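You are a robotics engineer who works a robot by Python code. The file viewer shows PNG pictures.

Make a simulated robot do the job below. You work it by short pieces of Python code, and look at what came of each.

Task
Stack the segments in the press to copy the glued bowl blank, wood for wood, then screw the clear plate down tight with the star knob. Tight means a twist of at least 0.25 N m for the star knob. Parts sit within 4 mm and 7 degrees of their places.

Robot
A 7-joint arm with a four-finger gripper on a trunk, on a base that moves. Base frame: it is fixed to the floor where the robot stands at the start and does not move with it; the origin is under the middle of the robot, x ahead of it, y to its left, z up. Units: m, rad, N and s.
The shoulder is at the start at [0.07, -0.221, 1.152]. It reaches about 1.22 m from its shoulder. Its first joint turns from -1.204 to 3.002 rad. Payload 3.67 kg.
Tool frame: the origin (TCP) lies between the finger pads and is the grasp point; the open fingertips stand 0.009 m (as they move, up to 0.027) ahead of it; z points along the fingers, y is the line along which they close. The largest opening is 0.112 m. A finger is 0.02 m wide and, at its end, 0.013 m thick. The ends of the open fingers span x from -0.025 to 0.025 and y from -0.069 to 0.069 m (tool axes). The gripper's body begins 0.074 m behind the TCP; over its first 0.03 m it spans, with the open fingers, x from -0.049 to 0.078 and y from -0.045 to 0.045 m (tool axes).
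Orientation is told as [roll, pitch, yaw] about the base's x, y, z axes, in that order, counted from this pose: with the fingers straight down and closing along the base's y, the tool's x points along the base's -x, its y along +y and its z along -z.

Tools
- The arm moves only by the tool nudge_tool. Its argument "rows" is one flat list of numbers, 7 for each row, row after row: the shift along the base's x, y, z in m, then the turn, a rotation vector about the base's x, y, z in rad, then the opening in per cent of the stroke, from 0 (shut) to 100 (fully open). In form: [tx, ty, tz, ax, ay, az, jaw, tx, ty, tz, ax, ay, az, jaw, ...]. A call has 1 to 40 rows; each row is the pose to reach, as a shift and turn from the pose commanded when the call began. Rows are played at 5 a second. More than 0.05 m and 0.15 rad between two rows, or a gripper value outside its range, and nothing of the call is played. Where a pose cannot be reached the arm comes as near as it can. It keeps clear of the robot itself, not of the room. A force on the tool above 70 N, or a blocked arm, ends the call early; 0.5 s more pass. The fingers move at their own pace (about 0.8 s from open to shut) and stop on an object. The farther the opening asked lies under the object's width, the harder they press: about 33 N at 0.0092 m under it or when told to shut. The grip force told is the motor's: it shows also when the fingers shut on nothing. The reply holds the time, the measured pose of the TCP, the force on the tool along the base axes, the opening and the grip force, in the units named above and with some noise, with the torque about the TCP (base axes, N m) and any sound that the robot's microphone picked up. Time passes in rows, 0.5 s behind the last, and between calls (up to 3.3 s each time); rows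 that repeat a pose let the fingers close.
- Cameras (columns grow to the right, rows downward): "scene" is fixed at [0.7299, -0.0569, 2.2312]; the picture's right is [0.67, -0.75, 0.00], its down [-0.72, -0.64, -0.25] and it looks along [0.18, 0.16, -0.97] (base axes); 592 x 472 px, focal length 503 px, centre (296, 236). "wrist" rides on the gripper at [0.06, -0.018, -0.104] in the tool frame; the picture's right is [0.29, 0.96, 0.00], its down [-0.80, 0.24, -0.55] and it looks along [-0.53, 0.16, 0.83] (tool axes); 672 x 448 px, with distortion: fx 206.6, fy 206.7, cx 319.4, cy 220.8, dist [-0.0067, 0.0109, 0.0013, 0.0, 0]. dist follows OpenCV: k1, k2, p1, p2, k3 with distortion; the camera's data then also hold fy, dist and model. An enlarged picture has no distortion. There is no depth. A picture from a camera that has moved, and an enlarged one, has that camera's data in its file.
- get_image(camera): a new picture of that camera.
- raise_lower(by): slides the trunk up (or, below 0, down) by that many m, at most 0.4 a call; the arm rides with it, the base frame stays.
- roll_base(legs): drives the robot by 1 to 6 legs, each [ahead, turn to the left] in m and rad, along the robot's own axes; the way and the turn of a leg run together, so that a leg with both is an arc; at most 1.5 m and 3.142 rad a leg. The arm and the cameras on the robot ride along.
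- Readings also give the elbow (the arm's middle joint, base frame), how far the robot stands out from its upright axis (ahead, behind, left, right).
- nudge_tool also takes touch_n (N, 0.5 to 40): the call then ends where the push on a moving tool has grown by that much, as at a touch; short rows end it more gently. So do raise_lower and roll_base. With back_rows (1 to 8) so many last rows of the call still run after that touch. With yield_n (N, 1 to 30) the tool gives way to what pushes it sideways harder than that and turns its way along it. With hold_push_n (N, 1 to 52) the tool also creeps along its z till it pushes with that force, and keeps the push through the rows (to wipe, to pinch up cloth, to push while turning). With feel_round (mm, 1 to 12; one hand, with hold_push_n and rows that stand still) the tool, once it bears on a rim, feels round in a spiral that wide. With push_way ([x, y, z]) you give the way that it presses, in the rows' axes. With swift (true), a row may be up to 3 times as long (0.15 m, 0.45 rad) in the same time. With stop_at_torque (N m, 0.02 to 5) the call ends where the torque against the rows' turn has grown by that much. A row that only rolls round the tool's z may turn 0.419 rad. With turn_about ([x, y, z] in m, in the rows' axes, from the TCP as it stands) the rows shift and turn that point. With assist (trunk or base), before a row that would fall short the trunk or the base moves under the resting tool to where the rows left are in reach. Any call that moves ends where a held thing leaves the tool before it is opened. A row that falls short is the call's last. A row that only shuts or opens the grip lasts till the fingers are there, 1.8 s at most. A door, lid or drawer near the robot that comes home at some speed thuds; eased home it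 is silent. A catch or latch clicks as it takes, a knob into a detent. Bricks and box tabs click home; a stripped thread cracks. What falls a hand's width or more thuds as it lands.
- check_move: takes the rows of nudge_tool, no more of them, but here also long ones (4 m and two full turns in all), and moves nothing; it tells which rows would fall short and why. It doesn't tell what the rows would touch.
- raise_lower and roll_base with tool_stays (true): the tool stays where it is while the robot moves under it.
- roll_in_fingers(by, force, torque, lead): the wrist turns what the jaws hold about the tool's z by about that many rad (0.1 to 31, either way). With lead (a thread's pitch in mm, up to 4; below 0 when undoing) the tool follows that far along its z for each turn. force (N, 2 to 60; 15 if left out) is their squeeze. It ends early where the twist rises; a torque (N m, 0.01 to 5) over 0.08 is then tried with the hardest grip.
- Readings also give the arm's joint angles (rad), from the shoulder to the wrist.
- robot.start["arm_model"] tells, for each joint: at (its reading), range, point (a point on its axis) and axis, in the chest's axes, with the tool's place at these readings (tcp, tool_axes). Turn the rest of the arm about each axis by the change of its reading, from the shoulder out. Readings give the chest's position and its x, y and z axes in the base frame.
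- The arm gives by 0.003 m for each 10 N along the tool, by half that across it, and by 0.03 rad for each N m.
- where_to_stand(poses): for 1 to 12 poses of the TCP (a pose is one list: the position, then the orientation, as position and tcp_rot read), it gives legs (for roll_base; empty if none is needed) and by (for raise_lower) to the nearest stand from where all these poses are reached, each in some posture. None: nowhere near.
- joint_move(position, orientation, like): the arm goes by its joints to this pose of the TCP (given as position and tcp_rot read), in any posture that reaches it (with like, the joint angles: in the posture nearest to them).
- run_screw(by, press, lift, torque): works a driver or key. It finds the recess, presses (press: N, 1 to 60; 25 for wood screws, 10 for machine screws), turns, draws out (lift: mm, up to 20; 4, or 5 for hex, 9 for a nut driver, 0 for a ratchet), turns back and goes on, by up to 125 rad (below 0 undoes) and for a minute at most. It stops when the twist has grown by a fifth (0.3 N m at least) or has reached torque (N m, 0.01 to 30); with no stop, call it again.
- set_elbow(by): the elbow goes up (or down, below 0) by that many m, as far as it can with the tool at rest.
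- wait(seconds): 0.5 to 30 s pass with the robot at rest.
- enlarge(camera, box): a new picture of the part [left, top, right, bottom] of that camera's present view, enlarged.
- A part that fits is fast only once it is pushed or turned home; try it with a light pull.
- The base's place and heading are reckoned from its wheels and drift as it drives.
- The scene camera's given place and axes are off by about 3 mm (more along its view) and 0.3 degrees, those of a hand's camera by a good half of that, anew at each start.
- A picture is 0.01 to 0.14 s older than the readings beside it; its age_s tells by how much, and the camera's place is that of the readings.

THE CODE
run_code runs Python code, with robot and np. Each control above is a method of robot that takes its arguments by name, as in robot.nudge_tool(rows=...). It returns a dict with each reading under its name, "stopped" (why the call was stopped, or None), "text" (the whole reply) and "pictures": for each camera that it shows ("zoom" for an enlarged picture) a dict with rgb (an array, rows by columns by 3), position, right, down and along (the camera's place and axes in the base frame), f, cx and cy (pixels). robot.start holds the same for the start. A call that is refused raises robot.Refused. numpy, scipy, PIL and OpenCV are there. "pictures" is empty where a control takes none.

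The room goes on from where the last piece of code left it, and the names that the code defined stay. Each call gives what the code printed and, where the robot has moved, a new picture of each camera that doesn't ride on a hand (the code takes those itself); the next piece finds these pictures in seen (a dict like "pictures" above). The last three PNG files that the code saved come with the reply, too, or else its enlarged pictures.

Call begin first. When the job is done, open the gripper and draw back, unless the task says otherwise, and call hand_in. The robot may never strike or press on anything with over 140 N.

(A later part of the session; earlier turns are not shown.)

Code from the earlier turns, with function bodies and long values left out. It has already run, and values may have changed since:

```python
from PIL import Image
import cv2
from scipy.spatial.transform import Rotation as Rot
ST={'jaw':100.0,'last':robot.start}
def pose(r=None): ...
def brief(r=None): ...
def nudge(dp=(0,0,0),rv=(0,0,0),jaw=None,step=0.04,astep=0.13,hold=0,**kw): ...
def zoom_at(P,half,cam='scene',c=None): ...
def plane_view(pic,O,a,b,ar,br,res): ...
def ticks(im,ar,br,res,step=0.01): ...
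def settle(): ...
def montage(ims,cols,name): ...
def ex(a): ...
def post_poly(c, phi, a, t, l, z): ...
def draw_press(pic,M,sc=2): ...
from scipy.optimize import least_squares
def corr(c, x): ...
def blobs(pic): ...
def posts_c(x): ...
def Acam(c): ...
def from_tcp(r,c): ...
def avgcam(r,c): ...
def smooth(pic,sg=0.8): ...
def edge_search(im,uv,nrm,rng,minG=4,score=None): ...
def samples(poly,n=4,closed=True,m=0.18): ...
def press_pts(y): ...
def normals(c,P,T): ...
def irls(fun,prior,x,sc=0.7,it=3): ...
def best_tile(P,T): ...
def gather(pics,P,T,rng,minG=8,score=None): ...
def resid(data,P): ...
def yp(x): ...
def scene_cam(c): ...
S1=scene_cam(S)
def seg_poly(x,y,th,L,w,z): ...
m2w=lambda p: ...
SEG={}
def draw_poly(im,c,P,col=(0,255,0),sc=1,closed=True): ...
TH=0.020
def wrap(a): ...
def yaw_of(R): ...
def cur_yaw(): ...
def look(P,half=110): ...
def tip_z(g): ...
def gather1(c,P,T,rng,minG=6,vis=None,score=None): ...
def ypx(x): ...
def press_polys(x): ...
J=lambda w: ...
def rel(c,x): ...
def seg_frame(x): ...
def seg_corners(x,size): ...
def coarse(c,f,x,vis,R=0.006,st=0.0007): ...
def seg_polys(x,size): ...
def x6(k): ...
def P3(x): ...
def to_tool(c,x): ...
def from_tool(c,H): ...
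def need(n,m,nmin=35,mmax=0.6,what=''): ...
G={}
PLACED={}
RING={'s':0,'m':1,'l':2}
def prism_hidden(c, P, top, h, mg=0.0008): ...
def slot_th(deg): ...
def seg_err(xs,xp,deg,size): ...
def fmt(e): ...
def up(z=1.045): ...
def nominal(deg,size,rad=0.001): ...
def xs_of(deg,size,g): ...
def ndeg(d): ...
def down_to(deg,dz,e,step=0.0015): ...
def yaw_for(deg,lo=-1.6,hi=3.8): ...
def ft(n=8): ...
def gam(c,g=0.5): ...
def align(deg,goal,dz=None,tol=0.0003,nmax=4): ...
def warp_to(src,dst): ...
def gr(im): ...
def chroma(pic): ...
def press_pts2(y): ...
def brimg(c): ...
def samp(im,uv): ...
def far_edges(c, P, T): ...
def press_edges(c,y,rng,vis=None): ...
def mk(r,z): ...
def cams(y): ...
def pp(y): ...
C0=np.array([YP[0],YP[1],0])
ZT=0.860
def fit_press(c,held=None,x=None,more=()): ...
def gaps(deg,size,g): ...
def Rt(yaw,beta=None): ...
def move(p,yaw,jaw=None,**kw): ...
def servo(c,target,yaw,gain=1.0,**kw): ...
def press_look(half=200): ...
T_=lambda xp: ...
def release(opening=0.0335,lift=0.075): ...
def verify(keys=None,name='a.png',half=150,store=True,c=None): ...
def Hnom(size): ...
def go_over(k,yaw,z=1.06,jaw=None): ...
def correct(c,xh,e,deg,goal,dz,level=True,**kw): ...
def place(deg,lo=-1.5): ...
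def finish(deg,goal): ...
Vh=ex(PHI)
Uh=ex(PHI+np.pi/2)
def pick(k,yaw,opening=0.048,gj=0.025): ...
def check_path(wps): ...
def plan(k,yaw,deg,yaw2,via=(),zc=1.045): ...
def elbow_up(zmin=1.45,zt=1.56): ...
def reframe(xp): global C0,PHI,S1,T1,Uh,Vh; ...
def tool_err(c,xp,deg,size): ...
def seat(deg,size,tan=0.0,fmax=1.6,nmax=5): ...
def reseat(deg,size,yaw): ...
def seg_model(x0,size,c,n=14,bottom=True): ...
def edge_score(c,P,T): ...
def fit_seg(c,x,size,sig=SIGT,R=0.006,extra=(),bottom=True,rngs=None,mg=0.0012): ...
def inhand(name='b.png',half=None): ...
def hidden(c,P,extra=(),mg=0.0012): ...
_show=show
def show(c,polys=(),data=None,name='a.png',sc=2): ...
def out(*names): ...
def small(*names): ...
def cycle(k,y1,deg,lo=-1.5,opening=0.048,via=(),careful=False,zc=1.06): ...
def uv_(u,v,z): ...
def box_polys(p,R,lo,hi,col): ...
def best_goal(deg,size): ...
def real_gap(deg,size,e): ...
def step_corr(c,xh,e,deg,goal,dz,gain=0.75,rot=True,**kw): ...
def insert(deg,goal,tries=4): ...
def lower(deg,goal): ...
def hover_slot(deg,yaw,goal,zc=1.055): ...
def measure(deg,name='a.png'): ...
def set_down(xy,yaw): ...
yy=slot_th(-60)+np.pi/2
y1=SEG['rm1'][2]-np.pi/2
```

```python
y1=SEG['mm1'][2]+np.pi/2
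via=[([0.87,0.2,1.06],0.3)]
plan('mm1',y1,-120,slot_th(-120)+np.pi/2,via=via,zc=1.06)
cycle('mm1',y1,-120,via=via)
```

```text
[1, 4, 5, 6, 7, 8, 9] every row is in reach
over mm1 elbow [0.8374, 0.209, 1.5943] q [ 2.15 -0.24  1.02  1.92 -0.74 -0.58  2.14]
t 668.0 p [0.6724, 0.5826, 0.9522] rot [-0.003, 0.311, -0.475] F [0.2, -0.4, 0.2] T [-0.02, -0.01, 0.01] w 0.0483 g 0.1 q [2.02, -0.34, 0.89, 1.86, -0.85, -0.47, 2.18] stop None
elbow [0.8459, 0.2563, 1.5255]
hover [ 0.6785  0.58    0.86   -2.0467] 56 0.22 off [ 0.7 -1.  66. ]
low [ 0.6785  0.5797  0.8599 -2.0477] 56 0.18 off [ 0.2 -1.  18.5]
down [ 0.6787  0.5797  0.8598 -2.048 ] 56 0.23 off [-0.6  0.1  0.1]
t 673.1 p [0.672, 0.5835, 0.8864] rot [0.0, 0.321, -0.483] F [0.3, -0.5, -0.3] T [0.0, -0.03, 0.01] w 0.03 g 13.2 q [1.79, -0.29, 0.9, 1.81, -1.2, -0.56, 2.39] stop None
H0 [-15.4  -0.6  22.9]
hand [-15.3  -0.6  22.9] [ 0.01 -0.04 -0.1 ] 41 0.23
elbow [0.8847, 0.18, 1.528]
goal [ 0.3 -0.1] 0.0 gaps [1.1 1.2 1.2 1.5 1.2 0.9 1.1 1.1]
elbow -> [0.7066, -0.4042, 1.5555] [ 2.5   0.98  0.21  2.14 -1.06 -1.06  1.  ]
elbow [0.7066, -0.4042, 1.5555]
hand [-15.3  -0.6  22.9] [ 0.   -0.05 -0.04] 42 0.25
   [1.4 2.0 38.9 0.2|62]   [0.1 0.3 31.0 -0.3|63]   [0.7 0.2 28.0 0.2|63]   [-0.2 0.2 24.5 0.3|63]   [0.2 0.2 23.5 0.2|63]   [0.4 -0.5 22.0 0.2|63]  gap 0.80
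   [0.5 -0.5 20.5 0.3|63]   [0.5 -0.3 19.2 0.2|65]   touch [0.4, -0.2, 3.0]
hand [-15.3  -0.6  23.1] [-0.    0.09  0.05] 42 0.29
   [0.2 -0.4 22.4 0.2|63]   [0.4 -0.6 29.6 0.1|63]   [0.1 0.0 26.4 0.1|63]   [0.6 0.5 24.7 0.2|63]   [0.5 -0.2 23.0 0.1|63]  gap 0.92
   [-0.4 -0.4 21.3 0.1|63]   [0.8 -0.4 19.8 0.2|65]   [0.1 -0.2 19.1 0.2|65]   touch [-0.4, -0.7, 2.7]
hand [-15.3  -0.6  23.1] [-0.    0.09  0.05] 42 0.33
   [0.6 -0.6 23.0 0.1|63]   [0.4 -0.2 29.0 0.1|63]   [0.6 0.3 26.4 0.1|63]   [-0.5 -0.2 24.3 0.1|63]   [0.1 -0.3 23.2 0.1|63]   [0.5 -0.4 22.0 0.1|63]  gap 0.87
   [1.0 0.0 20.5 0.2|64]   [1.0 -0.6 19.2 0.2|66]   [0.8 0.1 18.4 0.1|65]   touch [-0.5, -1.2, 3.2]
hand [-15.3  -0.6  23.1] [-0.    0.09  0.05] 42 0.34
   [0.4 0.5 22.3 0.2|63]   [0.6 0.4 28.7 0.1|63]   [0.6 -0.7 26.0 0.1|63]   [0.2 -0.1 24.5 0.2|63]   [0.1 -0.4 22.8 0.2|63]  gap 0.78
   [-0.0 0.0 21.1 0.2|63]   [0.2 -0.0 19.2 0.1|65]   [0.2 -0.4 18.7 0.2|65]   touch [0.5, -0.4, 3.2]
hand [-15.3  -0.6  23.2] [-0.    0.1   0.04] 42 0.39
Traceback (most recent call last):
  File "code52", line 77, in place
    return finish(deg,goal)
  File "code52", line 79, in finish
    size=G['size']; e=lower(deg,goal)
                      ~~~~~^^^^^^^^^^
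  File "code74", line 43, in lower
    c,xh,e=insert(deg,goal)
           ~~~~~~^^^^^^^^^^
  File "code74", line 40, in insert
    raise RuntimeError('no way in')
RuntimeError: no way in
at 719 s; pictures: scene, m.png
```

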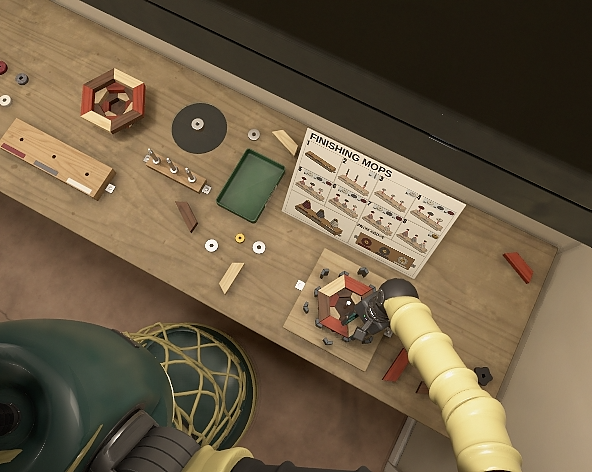

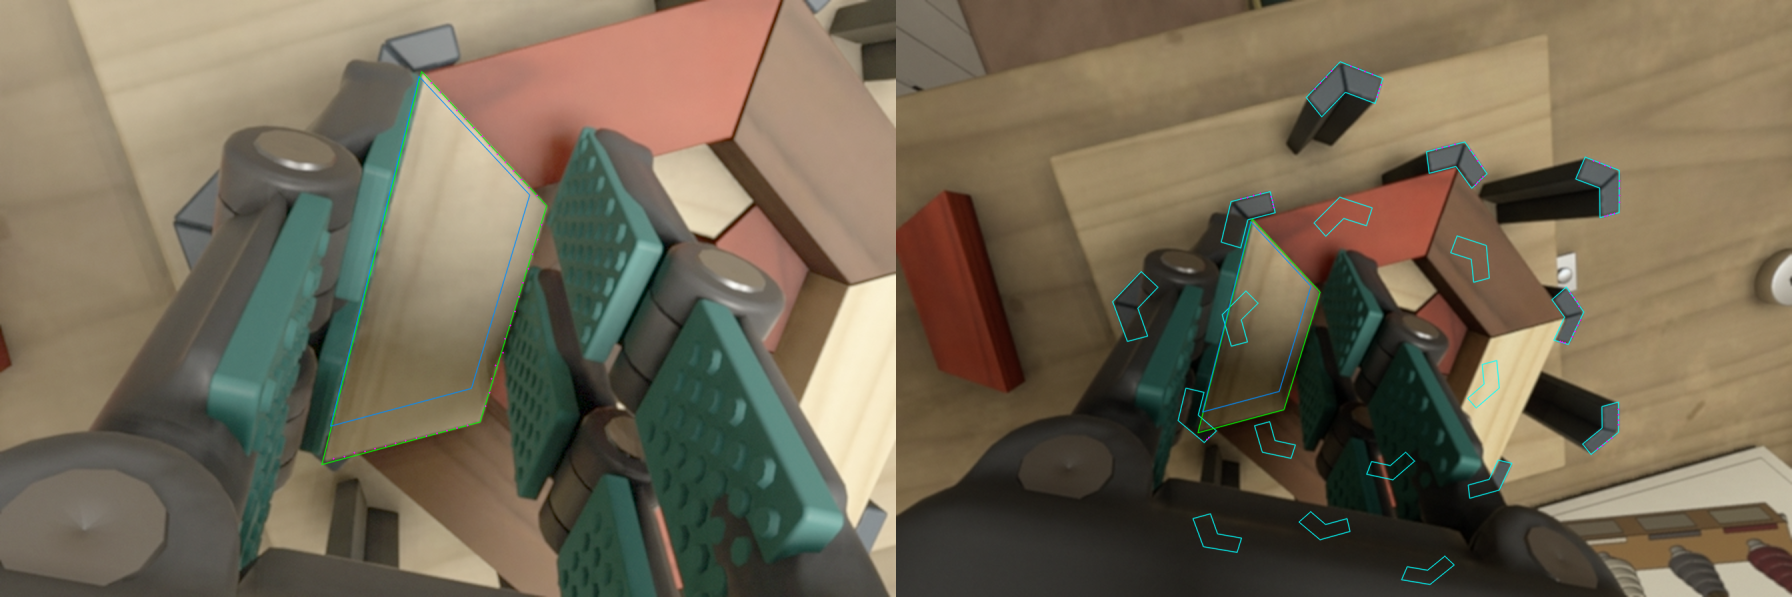

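```python
out('b.png')
c,xh,xp,e=measure(-120)
top,bot=seg_corners(xh,'m')
near=np.argmin([np.linalg.norm(b[:2]-c['position'][:2]) for b in top[:2]])
ims=[]
for mid in((top[0]+top[3])/2,(top[1]+top[2])/2):
    c2=gam(look(mid,45),0.7); polys=seg_polys(xh,'m')+press_polys(xp)
    for key in((1,-60),(1,-180)): polys+=[(seg_corners(PLACED[key][1]+np.r_[xp[:2],xp[3],0,0,0],'m')[0],(255,255,0))]
    ims+=[cv2.resize(c2['rgb'],(896,597),interpolation=cv2.INTER_CUBIC),cv2.resize(_show(c2,polys,None,None),(896,597),interpolation=cv2.INTER_AREA)]
montage(ims,2,'c.png')
```

```text
[-0.1 -0.3 23.0 0.1|63]
at 719 s; pictures: b.png, c.png
```

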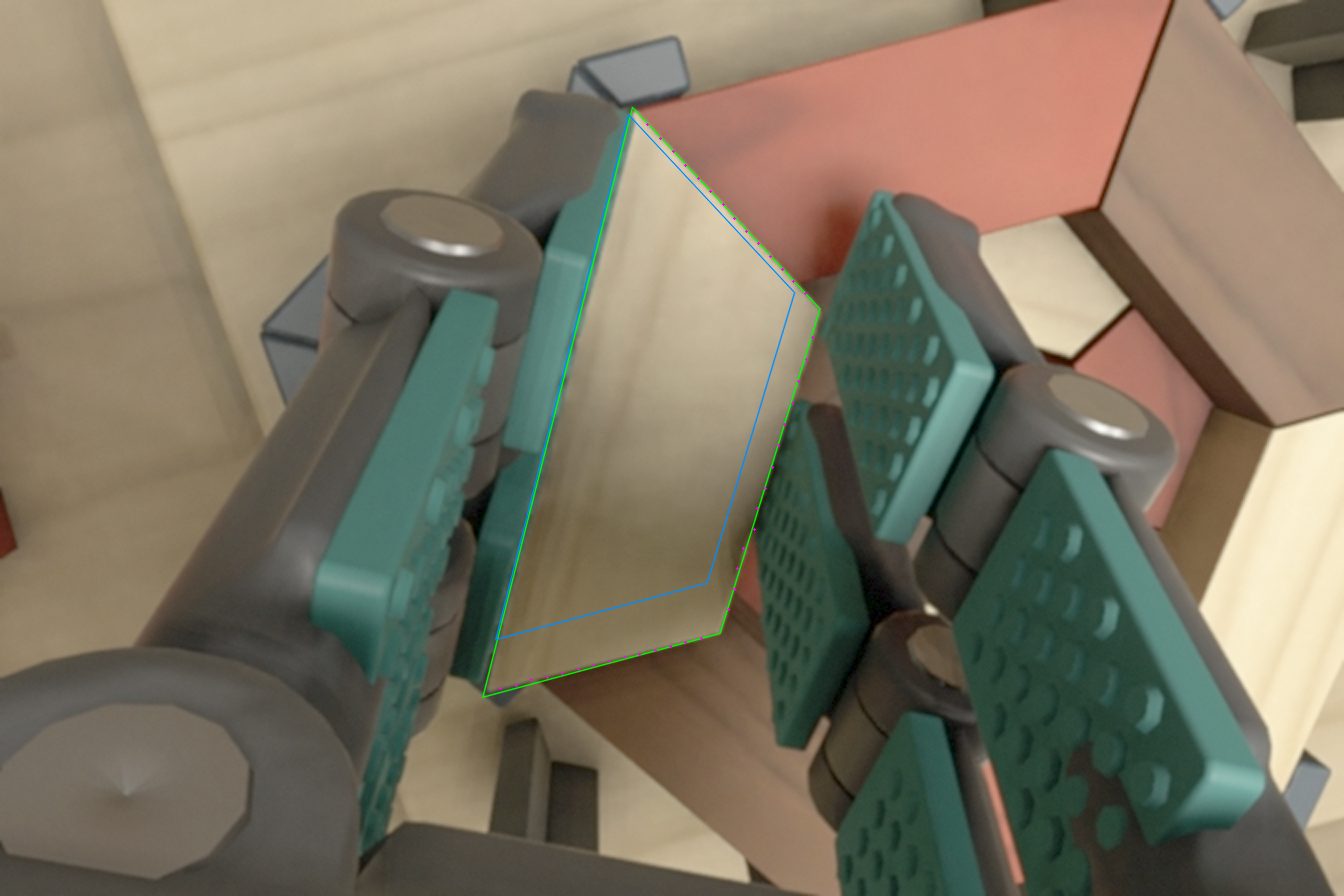

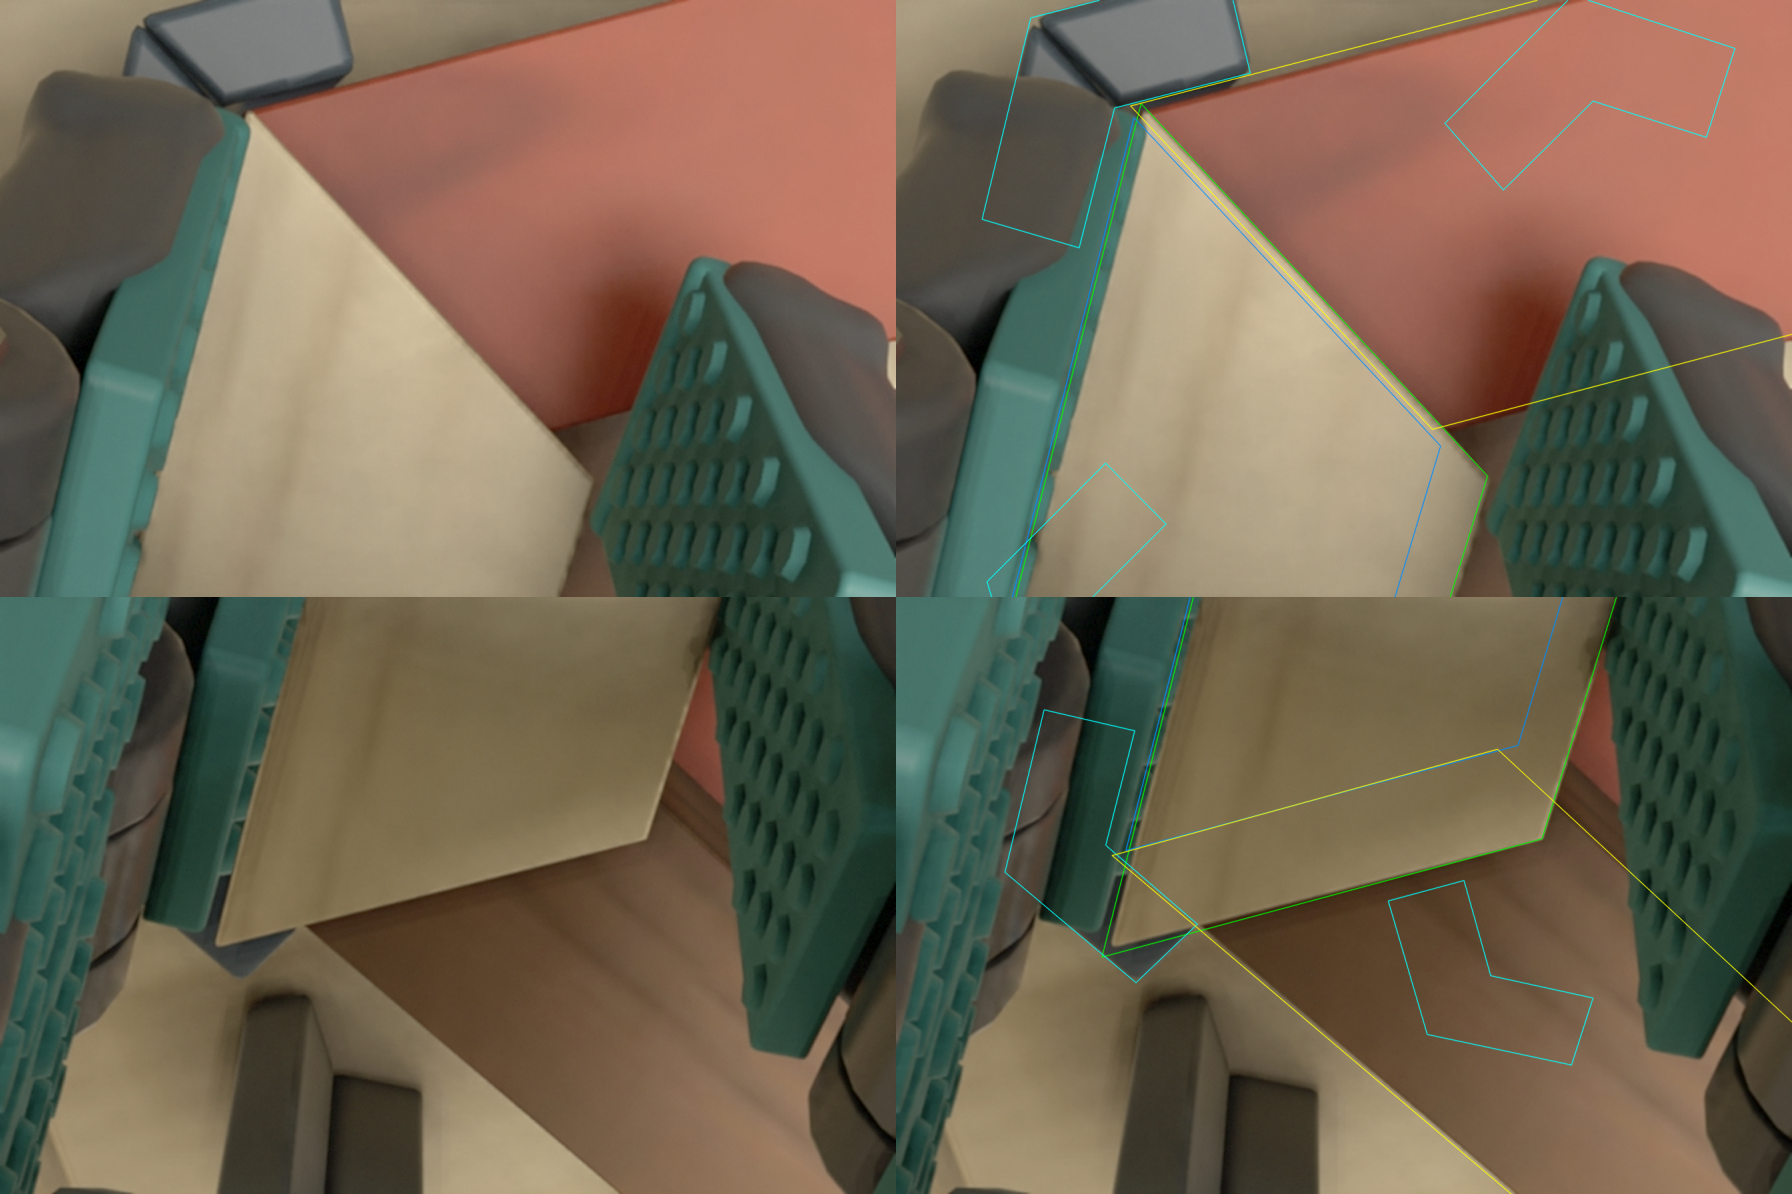

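```python
up(1.05); move([0.97,-0.2,1.05],cur_yaw())
def scene_press():
    z=zoom_at(C0+[0,0,0.9],48,'scene',S1); c=scene_cam(z); c['sm']=smooth(c,0.6); c['tp']=np.array([0,0,5.]); c['tR']=np.eye(3); c['g']=0.03
    return c
c=scene_press(); _,E=verify([k for k in PLACED if k[0]==1],c=c,store=False); out('a.png')
ar=(-0.11,0.11);Image.fromarray(ticks(plane_view(c,C0+[0,0,0.91],-Uh,-Vh,ar,ar,0.0002),ar,ar,0.0002)).save('b.png')
```

```text
press [-0.2 -0.3  0.1  0.2] 53 0.05
  (1, 60) mm2 rad 1.5 tan 0.2 dz -0.0 mm, 0.1 deg [14, 14, 14, 14] 0.05
  (1, 120) wm1 rad 1.4 tan -0.4 dz 0.0 mm, 0.3 deg [14, 14, 14, 14] 0.3
  (1, 0) rm2 rad 0.9 tan 1.3 dz -0.0 mm, -0.0 deg [14, 14, 14, 14] 0.13
  (1, -60) wm2 rad 1.0 tan -0.0 dz -0.0 mm, 0.8 deg [14, 0, 14, 14] 0.1
  (1, -180) rm1 rad 1.3 tan -0.7 dz -0.0 mm, -0.0 deg [14, 14, 14, 0] 0.08
at 722 s; pictures: scene, a.png, b.png
```

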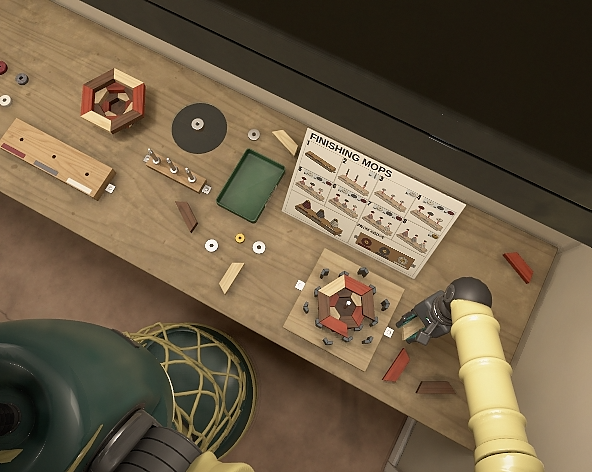

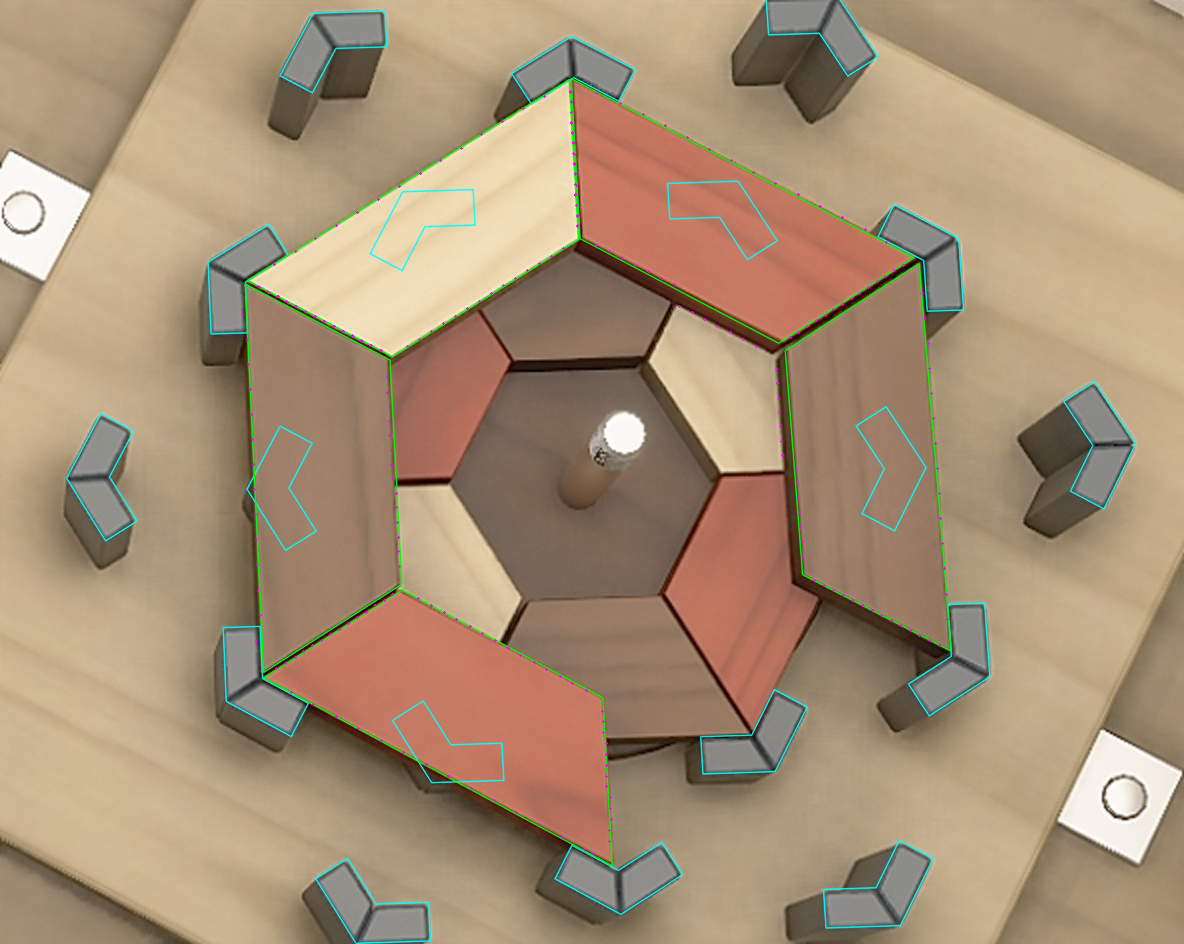

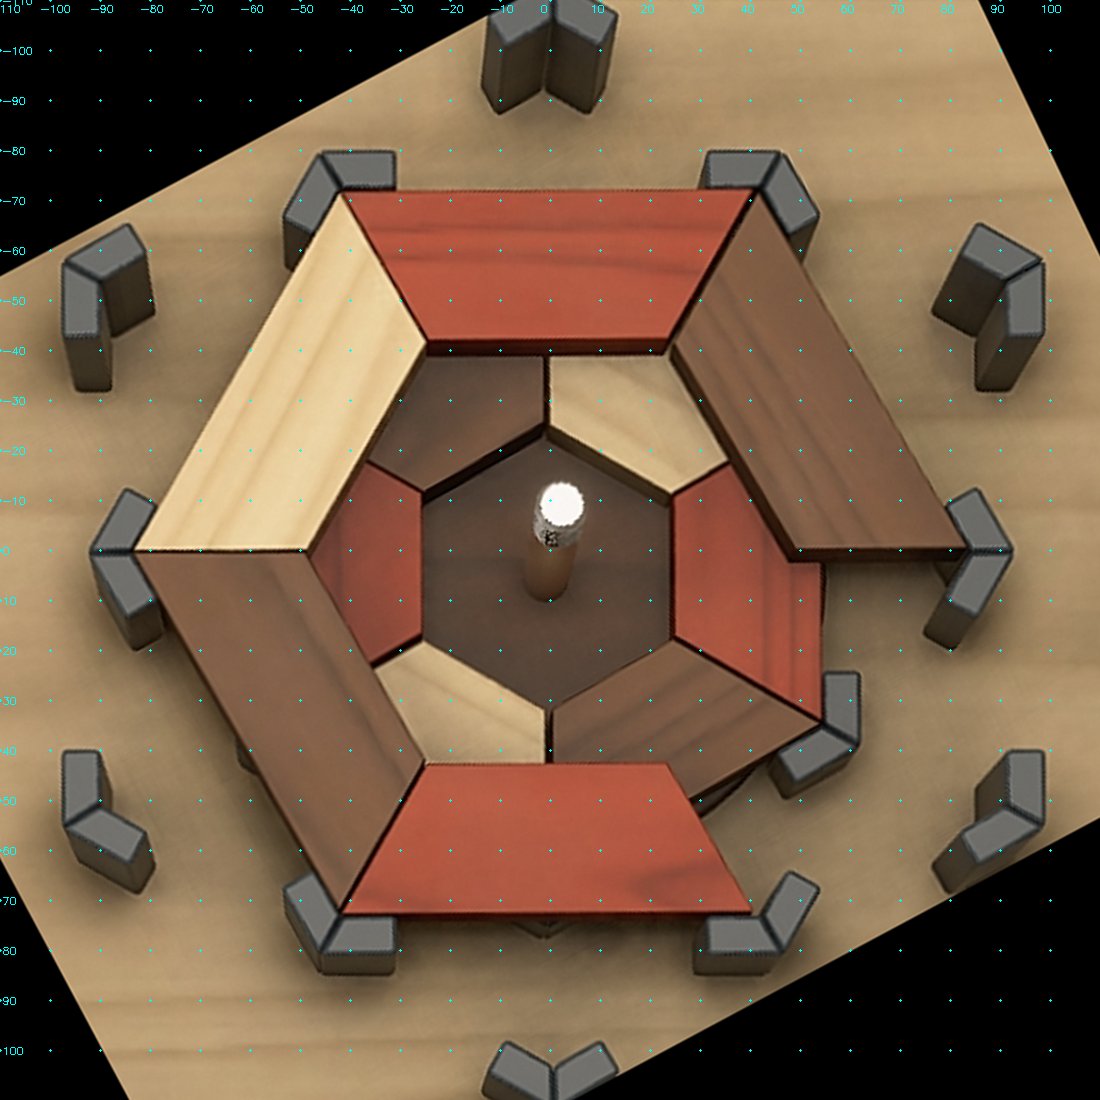

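```python
for k_,e_ in E.items(): PLACED[k_]=(PLACED[k_][0],xs_of(k_[1],'m',(e_[0],e_[1],e_[3])))
goal=best_goal(-120,'m')
hover_slot(-120,yaw_for(-120,-1.5,4.8),goal)
c,xh,xp,e=measure(-120)
while e[2]>0.0232:
    step_corr(c,xh,e,-120,goal,max(-0.0025,0.0222-e[2])); c,xh,xp,e=measure(-120)
def ft2(n):
    F=[];Tq=[]
    for i in range(n):
        r=settle(); F.append(r['mean force']); Tq.append(r['ft_torque'])
    R=pose()[1]; return np.array(F)@R,np.array(Tq)@R
F0,Q0=ft2(8); print('\nfree',F0.mean(0),Q0.mean(0))
for i in range(5):
    r=nudge([0,0,-0.001],hold=2); c,xh,xp,e=measure(-120); print(r['mean force'])
    if r['mean force'][2]>2.5: break
F1,Q1=ft2(10); print(F1.round(1).T); print('contact',F1.mean(0),Q1.mean(0))
c,xh,xp,e=measure(-120)
```

```text
goal [ 0.3 -0.3] 0.0 gaps [1.2 1.2 1.1 1.6 1.3 0.8 1.2 1.1]
elbow [0.7048, -0.4013, 1.561]
hand [-15.4  -0.6  23.2] [-0.    0.1   0.08] 42 0.51
   [1.9 1.2 36.3 0.2|62]   [0.6 -0.2 30.4 -0.3|63]   [0.2 -0.8 28.2 -0.3|63]   [0.1 -0.2 25.6 0.2|63]   [-0.2 -0.5 23.0 0.2|63]
free [-0.094  -0.1716  0.2468] [ 0.0131 -0.0049  0.0016]
   [0.0 -0.7 22.3 0.2|63][-0.2, 0.26, -0.46]
   [0.4 -0.3 20.7 0.2|63][-0.02, -0.12, -0.85]
   [0.1 -0.8 19.8 0.3|65][0.08, -0.28, -0.07]
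   [0.4 -0.6 19.1 0.2|65][-0.06, -0.27, 0.3]
   [0.4 -0.7 19.0 0.2|65][0.42, -0.27, 1.12]
[[-0.2  0.2 -0.1 -0.2  0.6 -0.1  0.3  0.1  0.1  0. ]
 [ 0.   0.1 -0.1  0.  -0.6  0.1  0.4  0.  -0.1  0.1]
 [-1.  -0.8 -0.8 -0.3 -0.9 -1.3 -0.8 -0.9 -0.9 -0.4]]
contact [ 0.0922 -0.0081 -0.8136] [-0.0231  0.0033 -0.0033]
   [0.4 -0.8 19.0 0.2|65]
at 745 s; pictures: scene, 1062_zoom.png, 1064_zoom.png, 1075_zoom.png
```

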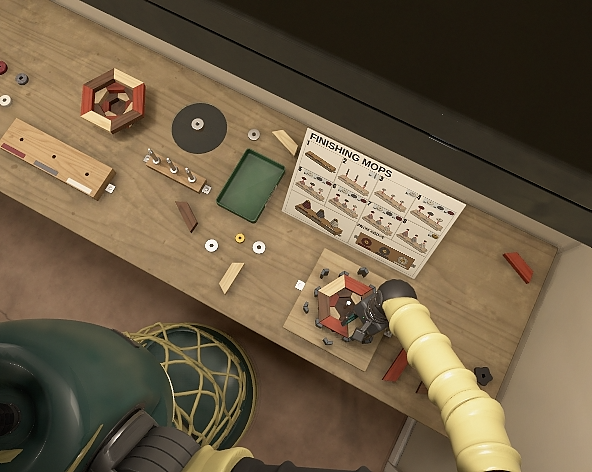

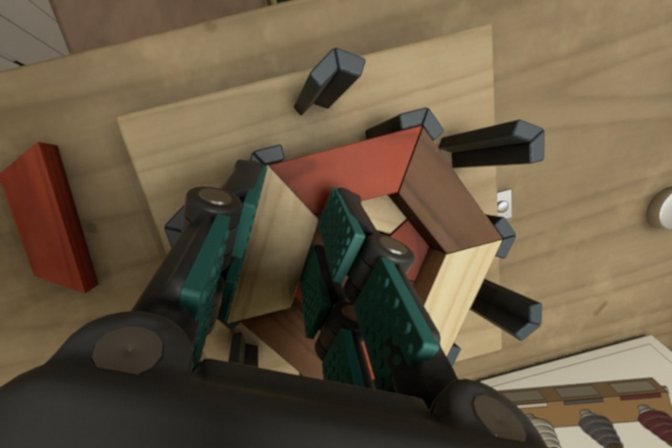

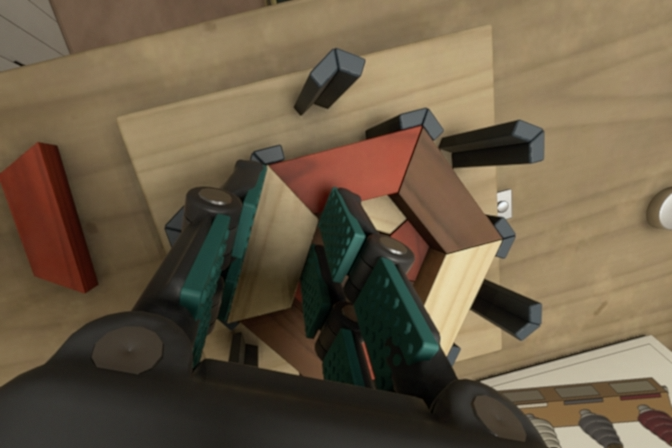

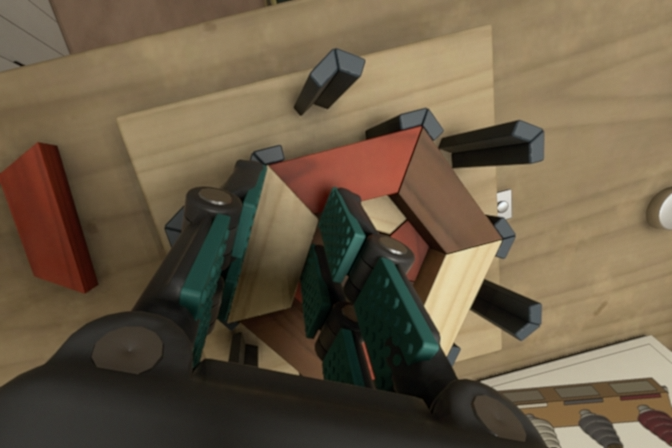

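```python
r=nudge([0,0,-0.0012],hold=2); print(r['mean force'])
F1,Q1=ft2(16); print(F1.round(1).T); print('contact',F1.mean(0),Q1.mean(0),Q1.std(0)/4)
c,xh,xp,e=measure(-120)
nudge([0,0,0.004],hold=2); F0,Q0=ft2(16); print('free',F0.mean(0),Q0.mean(0))
out('a.png')
```

```text
[0.2, -1.17, 3.69]
[[ 0.5  0.2  0.6  0.3  0.7  1.   0.5  0.2  0.4  0.6  0.6  0.1  0.6  0.8  0.3  0.5]
 [-0.7 -0.6 -0.7 -0.8 -0.5 -0.5 -0.2 -0.  -0.2 -0.3  0.2 -0.3 -0.6 -0.3 -0.3 -0.1]
 [-3.8 -3.9 -4.  -3.7 -3.2 -3.3 -3.3 -3.5 -3.3 -3.4 -3.3 -2.9 -3.4 -3.1 -3.5 -3.3]]
contact [ 0.4798 -0.3806 -3.4206] [-0.0331  0.036  -0.0147] [0.0049 0.0031 0.0056]
   [-0.3 -0.4 18.5 0.2|65]free [-0.0722 -0.0799  0.1618] [-0.0012 -0.      0.0036]
at 762 s; pictures: scene, a.png
```

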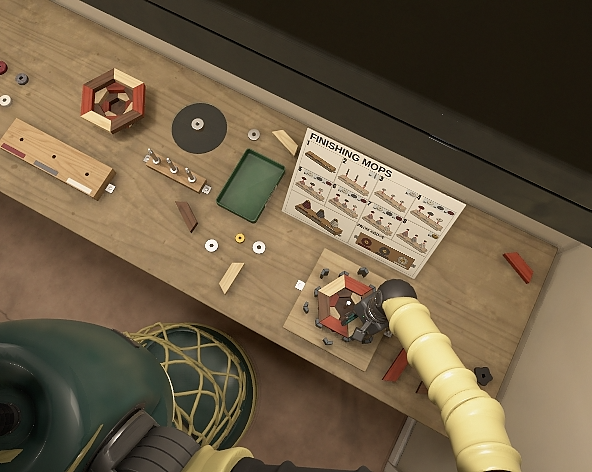

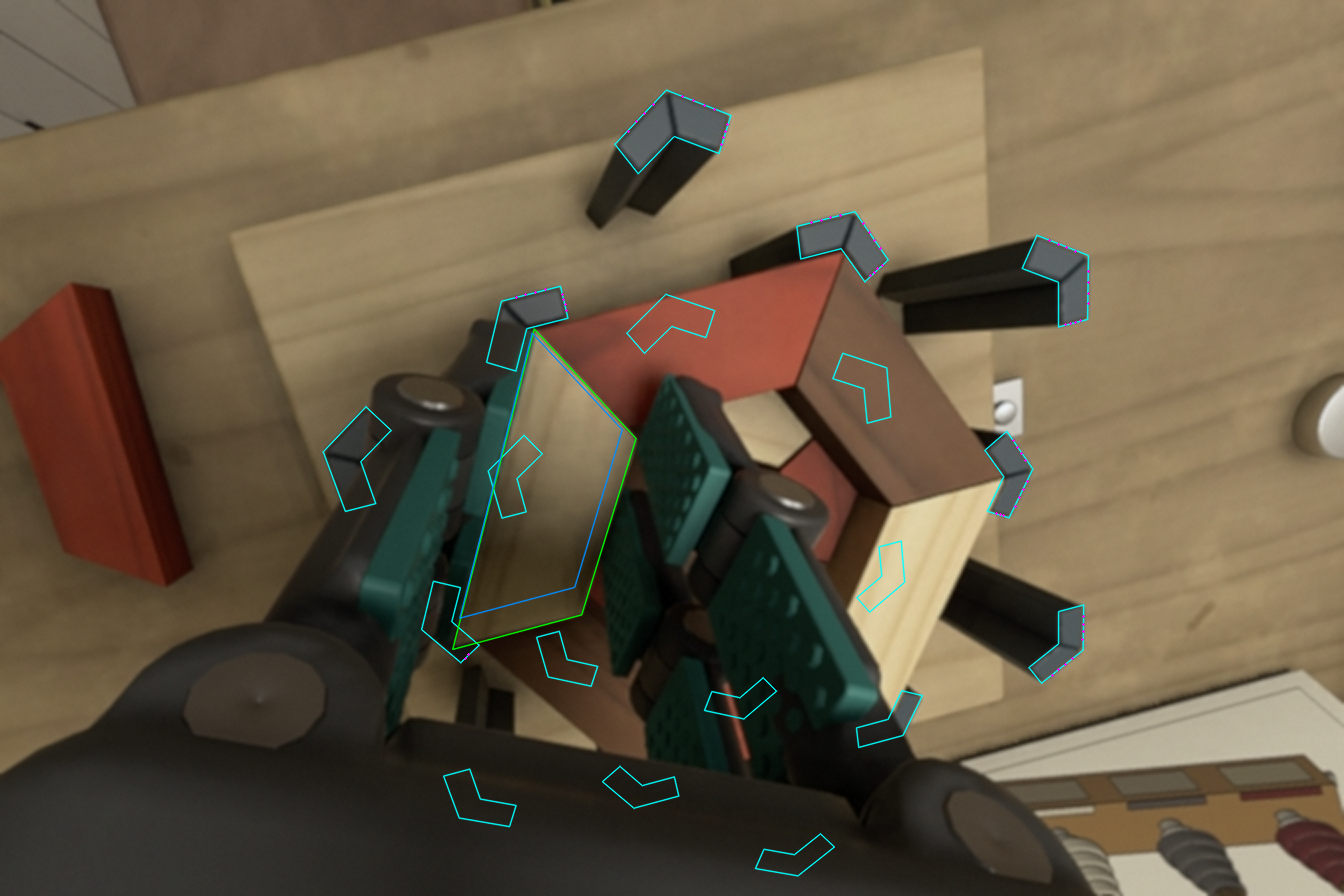

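```python
def free_fit():
    size=G['size']; p,R=pose(); H0=G['H']; ds=[]
    cs=[look(p+R@(H0[0]+H0[1][:,1]*s),62) for s in(-0.026,0.026)]
    x0=from_tool(cs[0],H0); fs=[seg_model(x0,size,c,n=30) for c in cs]
    Hof=lambda d:(H0[0]+d[:3],Rot.from_rotvec(d[3:6]).as_matrix()@H0[1])
    d=np.zeros(6)
    for rng in(6,4,3,3):
        data=[]
        for c,f in zip(cs,fs):
            P,T=f(from_tool(c,Hof(d))); data.append(gather1(c,P,T,rng,2,~hidden(c,P,(),0.0003)))
        fun=lambda d:np.concatenate([resid(D,f(from_tool(c,Hof(d)))[0]) for c,f,D in zip(cs,fs,data)])
        d,rr=irls(fun,lambda d:d/np.array([.003,.001,.003,.03,.06,.02]),d,it=3)
    print('free fit',(Hof(d)[0]*1000).round(1),'roll,pitch,yaw',np.degrees(d[3:]).round(1),len(rr),np.median(np.abs(rr)).round(2)); return d
nudge([0,0,0.03],step=0.01,hold=2); free_fit()
yy=cur_yaw()
try:
    set_down((1.05,-0.27),yy)
    pick('mm1',yy,0.046); free_fit()
finally: small('b.png','a.png')
```

```text
free fit [-15.4  -0.6  22.9] roll,pitch,yaw [-2.   2.5 -0.9] 98 0.18
t 771.6 p [1.0431, -0.2675, 0.8865] rot [0.0, 0.313, -0.274] F [-0.4, -0.2, -0.2] T [0.01, 0.01, -0.01] w 0.03 g 15.0 q [2.02, 0.98, 0.33, 1.56, -0.96, -1.01, 0.52] stop stopped in row 14: the force on the tool changed by as much as was asked; the commanded pose now lies on the row's line, as far along as the tool got
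t 775.2 p [1.0449, -0.2666, 0.9526] rot [0.001, 0.317, -0.266] F [-0.4, 0.2, -0.5] T [0.01, 0.03, -0.01] w 0.0457 g 0.0 q [2.17, 1.0, 0.29, 1.6, -0.96, -1.1, 0.54] stop None
elbow [0.763, -0.3953, 1.4724]
hover [ 1.0504 -0.2695  0.86   -1.8385] 56 0.18 off [ 1.2  0.8 65.6]
low [ 1.0512 -0.2705  0.8599 -1.8393] 56 0.2 off [-0.3  1.  16.5]
down [ 1.052  -0.2706  0.8599 -1.8414] 56 0.24 off [ 0.3 -0.4  0.7]
t 780.4 p [1.0452, -0.269, 0.888] rot [0.003, 0.318, -0.264] F [-0.5, -0.9, 0.0] T [0.0, -0.02, 0.04] w 0.0299 g 15.1 q [2.03, 0.97, 0.32, 1.55, -0.94, -1.01, 0.5] stop None
H0 [-14.5  -0.6  23.9]
hand [-14.6  -0.7  24. ] [ 0.   -0.   -0.01] 37 0.26
free fit [-14.4  -0.8  23.4] roll,pitch,yaw [0.8 0.2 0.2] 90 0.29
at 783 s; pictures: scene, m.png
```

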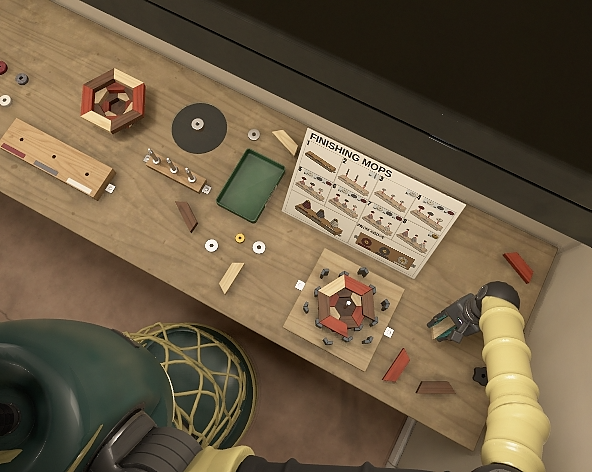

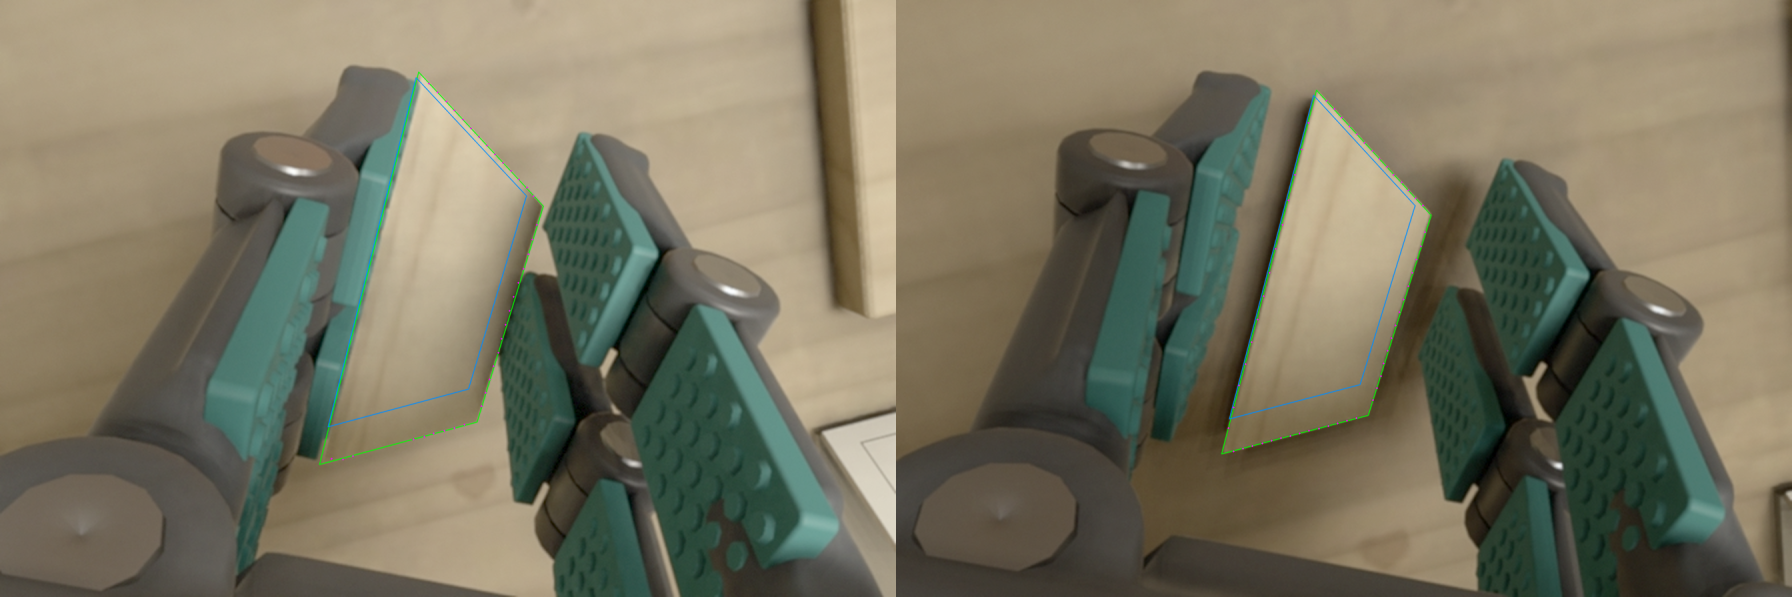

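```python
def scene_verify(ring,store=True):
    c=scene_press(); _,E=verify([k for k in PLACED if k[0]==ring],c=c,store=False)
    if store:
        for k_,e_ in E.items(): PLACED[k_]=(PLACED[k_][0],xs_of(k_[1],PLACED[k_][0][1],(e_[0],e_[1],e_[3])))
    return E
try:
    scene_verify(1); up(1.06)
    goal=best_goal(-120,'m'); goal=(0.0007,goal[1]+0.0002,goal[2])
    hover_slot(-120,yaw_for(-120,-1.5,4.8),goal); d=free_fit()
    finish(-120,goal)
finally: small('b.png','a.png')
```

```text
press [-0.1 -0.3  0.   0.1] 53 0.05
  (1, 60) mm2 rad 1.6 tan 0.3 dz -0.0 mm, 0.2 deg [14, 14, 14, 14] 0.05
  (1, 120) wm1 rad 1.5 tan -0.5 dz 0.0 mm, 0.2 deg [14, 14, 14, 14] 0.26
  (1, 0) rm2 rad 0.8 tan 1.4 dz 0.0 mm, -0.2 deg [14, 14, 14, 14] 0.13
  (1, -60) wm2 rad 0.7 tan -0.1 dz -0.0 mm, 1.0 deg [14, 0, 14, 14] 0.12
  (1, -180) rm1 rad 1.2 tan -0.9 dz -0.0 mm, -0.1 deg [14, 14, 14, 0] 0.07
goal [ 0.3 -0.4] -0.0 gaps [1.2 1.2 1.  1.7 1.4 0.8 1.2 1.2]
elbow [0.7042, -0.4021, 1.5595]
hand [-14.6  -0.7  24. ] [ 0.   -0.01 -0.01] 42 0.23
   [1.9 0.7 39.9 0.0|62]free fit [-13.9  -1.2  22.5] roll,pitch,yaw [0.4 0.5 0. ] 97 0.13
   [1.2 0.1 29.9 0.0|63]   [0.4 0.2 27.5 0.0|63]   [1.4 -0.8 24.9 0.0|63]   [1.0 0.0 22.2 0.0|63]  gap 0.53
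   [0.5 -0.4 21.4 0.0|63]   [0.6 -0.4 19.7 0.0|63]   [0.2 -0.1 17.4 0.1|65]   [0.9 -0.1 3.4 0.0|65]   [0.8 0.3 1.8 0.0|64]t 799.6 p [0.8989, -0.102, 0.9399] rot [-0.002, 0.318, -0.279] F [0.8, -0.4, 1.1] T [0.02, 0.01, 0.0] w 0.0299 g 15.5 q [2.24, 0.93, 0.23, 2.08, -1.15, -0.85, 1.02] stop stopped in row 4: the force on the tool changed by as much as was asked; the commanded pose now lies on the row's line, as far along as the tool got
released 0.0352 [0.2, -0.03, 0.05]
t 804.0 p [0.8981, -0.1011, 1.0144] rot [-0.006, 0.32, -0.282] F [-0.6, -0.2, 0.1] T [0.01, -0.02, 0.04] w 0.0352 g 0.1 q [2.42, 0.95, 0.2, 2.13, -1.08, -0.97, 1.0] stop None
press [-1.3 -0.2 -0.7  0.1] 72 0.14
  (1, 60) mm2 rad 1.7 tan 0.2 dz 0.0 mm, 0.0 deg [4, 12, 0, 0] 0.06
  (1, 120) wm1 rad 1.5 tan 0.5 dz 0.0 mm, -0.1 deg [13, 14, 0, 1] 0.05
  (1, 0) rm2 rad 0.8 tan 1.5 dz 0.0 mm, -0.2 deg [0, 0, 0, 0] 9
  (1, -60) wm2 rad 1.5 tan -0.4 dz -0.0 mm, 0.3 deg [13, 0, 7, 14] 0.09
  (1, -180) rm1 rad 0.5 tan -0.5 dz 0.1 mm, 0.2 deg [14, 14, 7, 14] 0.41
  (1, -120) mm1 rad 0.4 tan 0.4 dz 0.1 mm, -0.1 deg [9, 14, 14, 14] 0.42
at 804 s; pictures: scene, m.png
```

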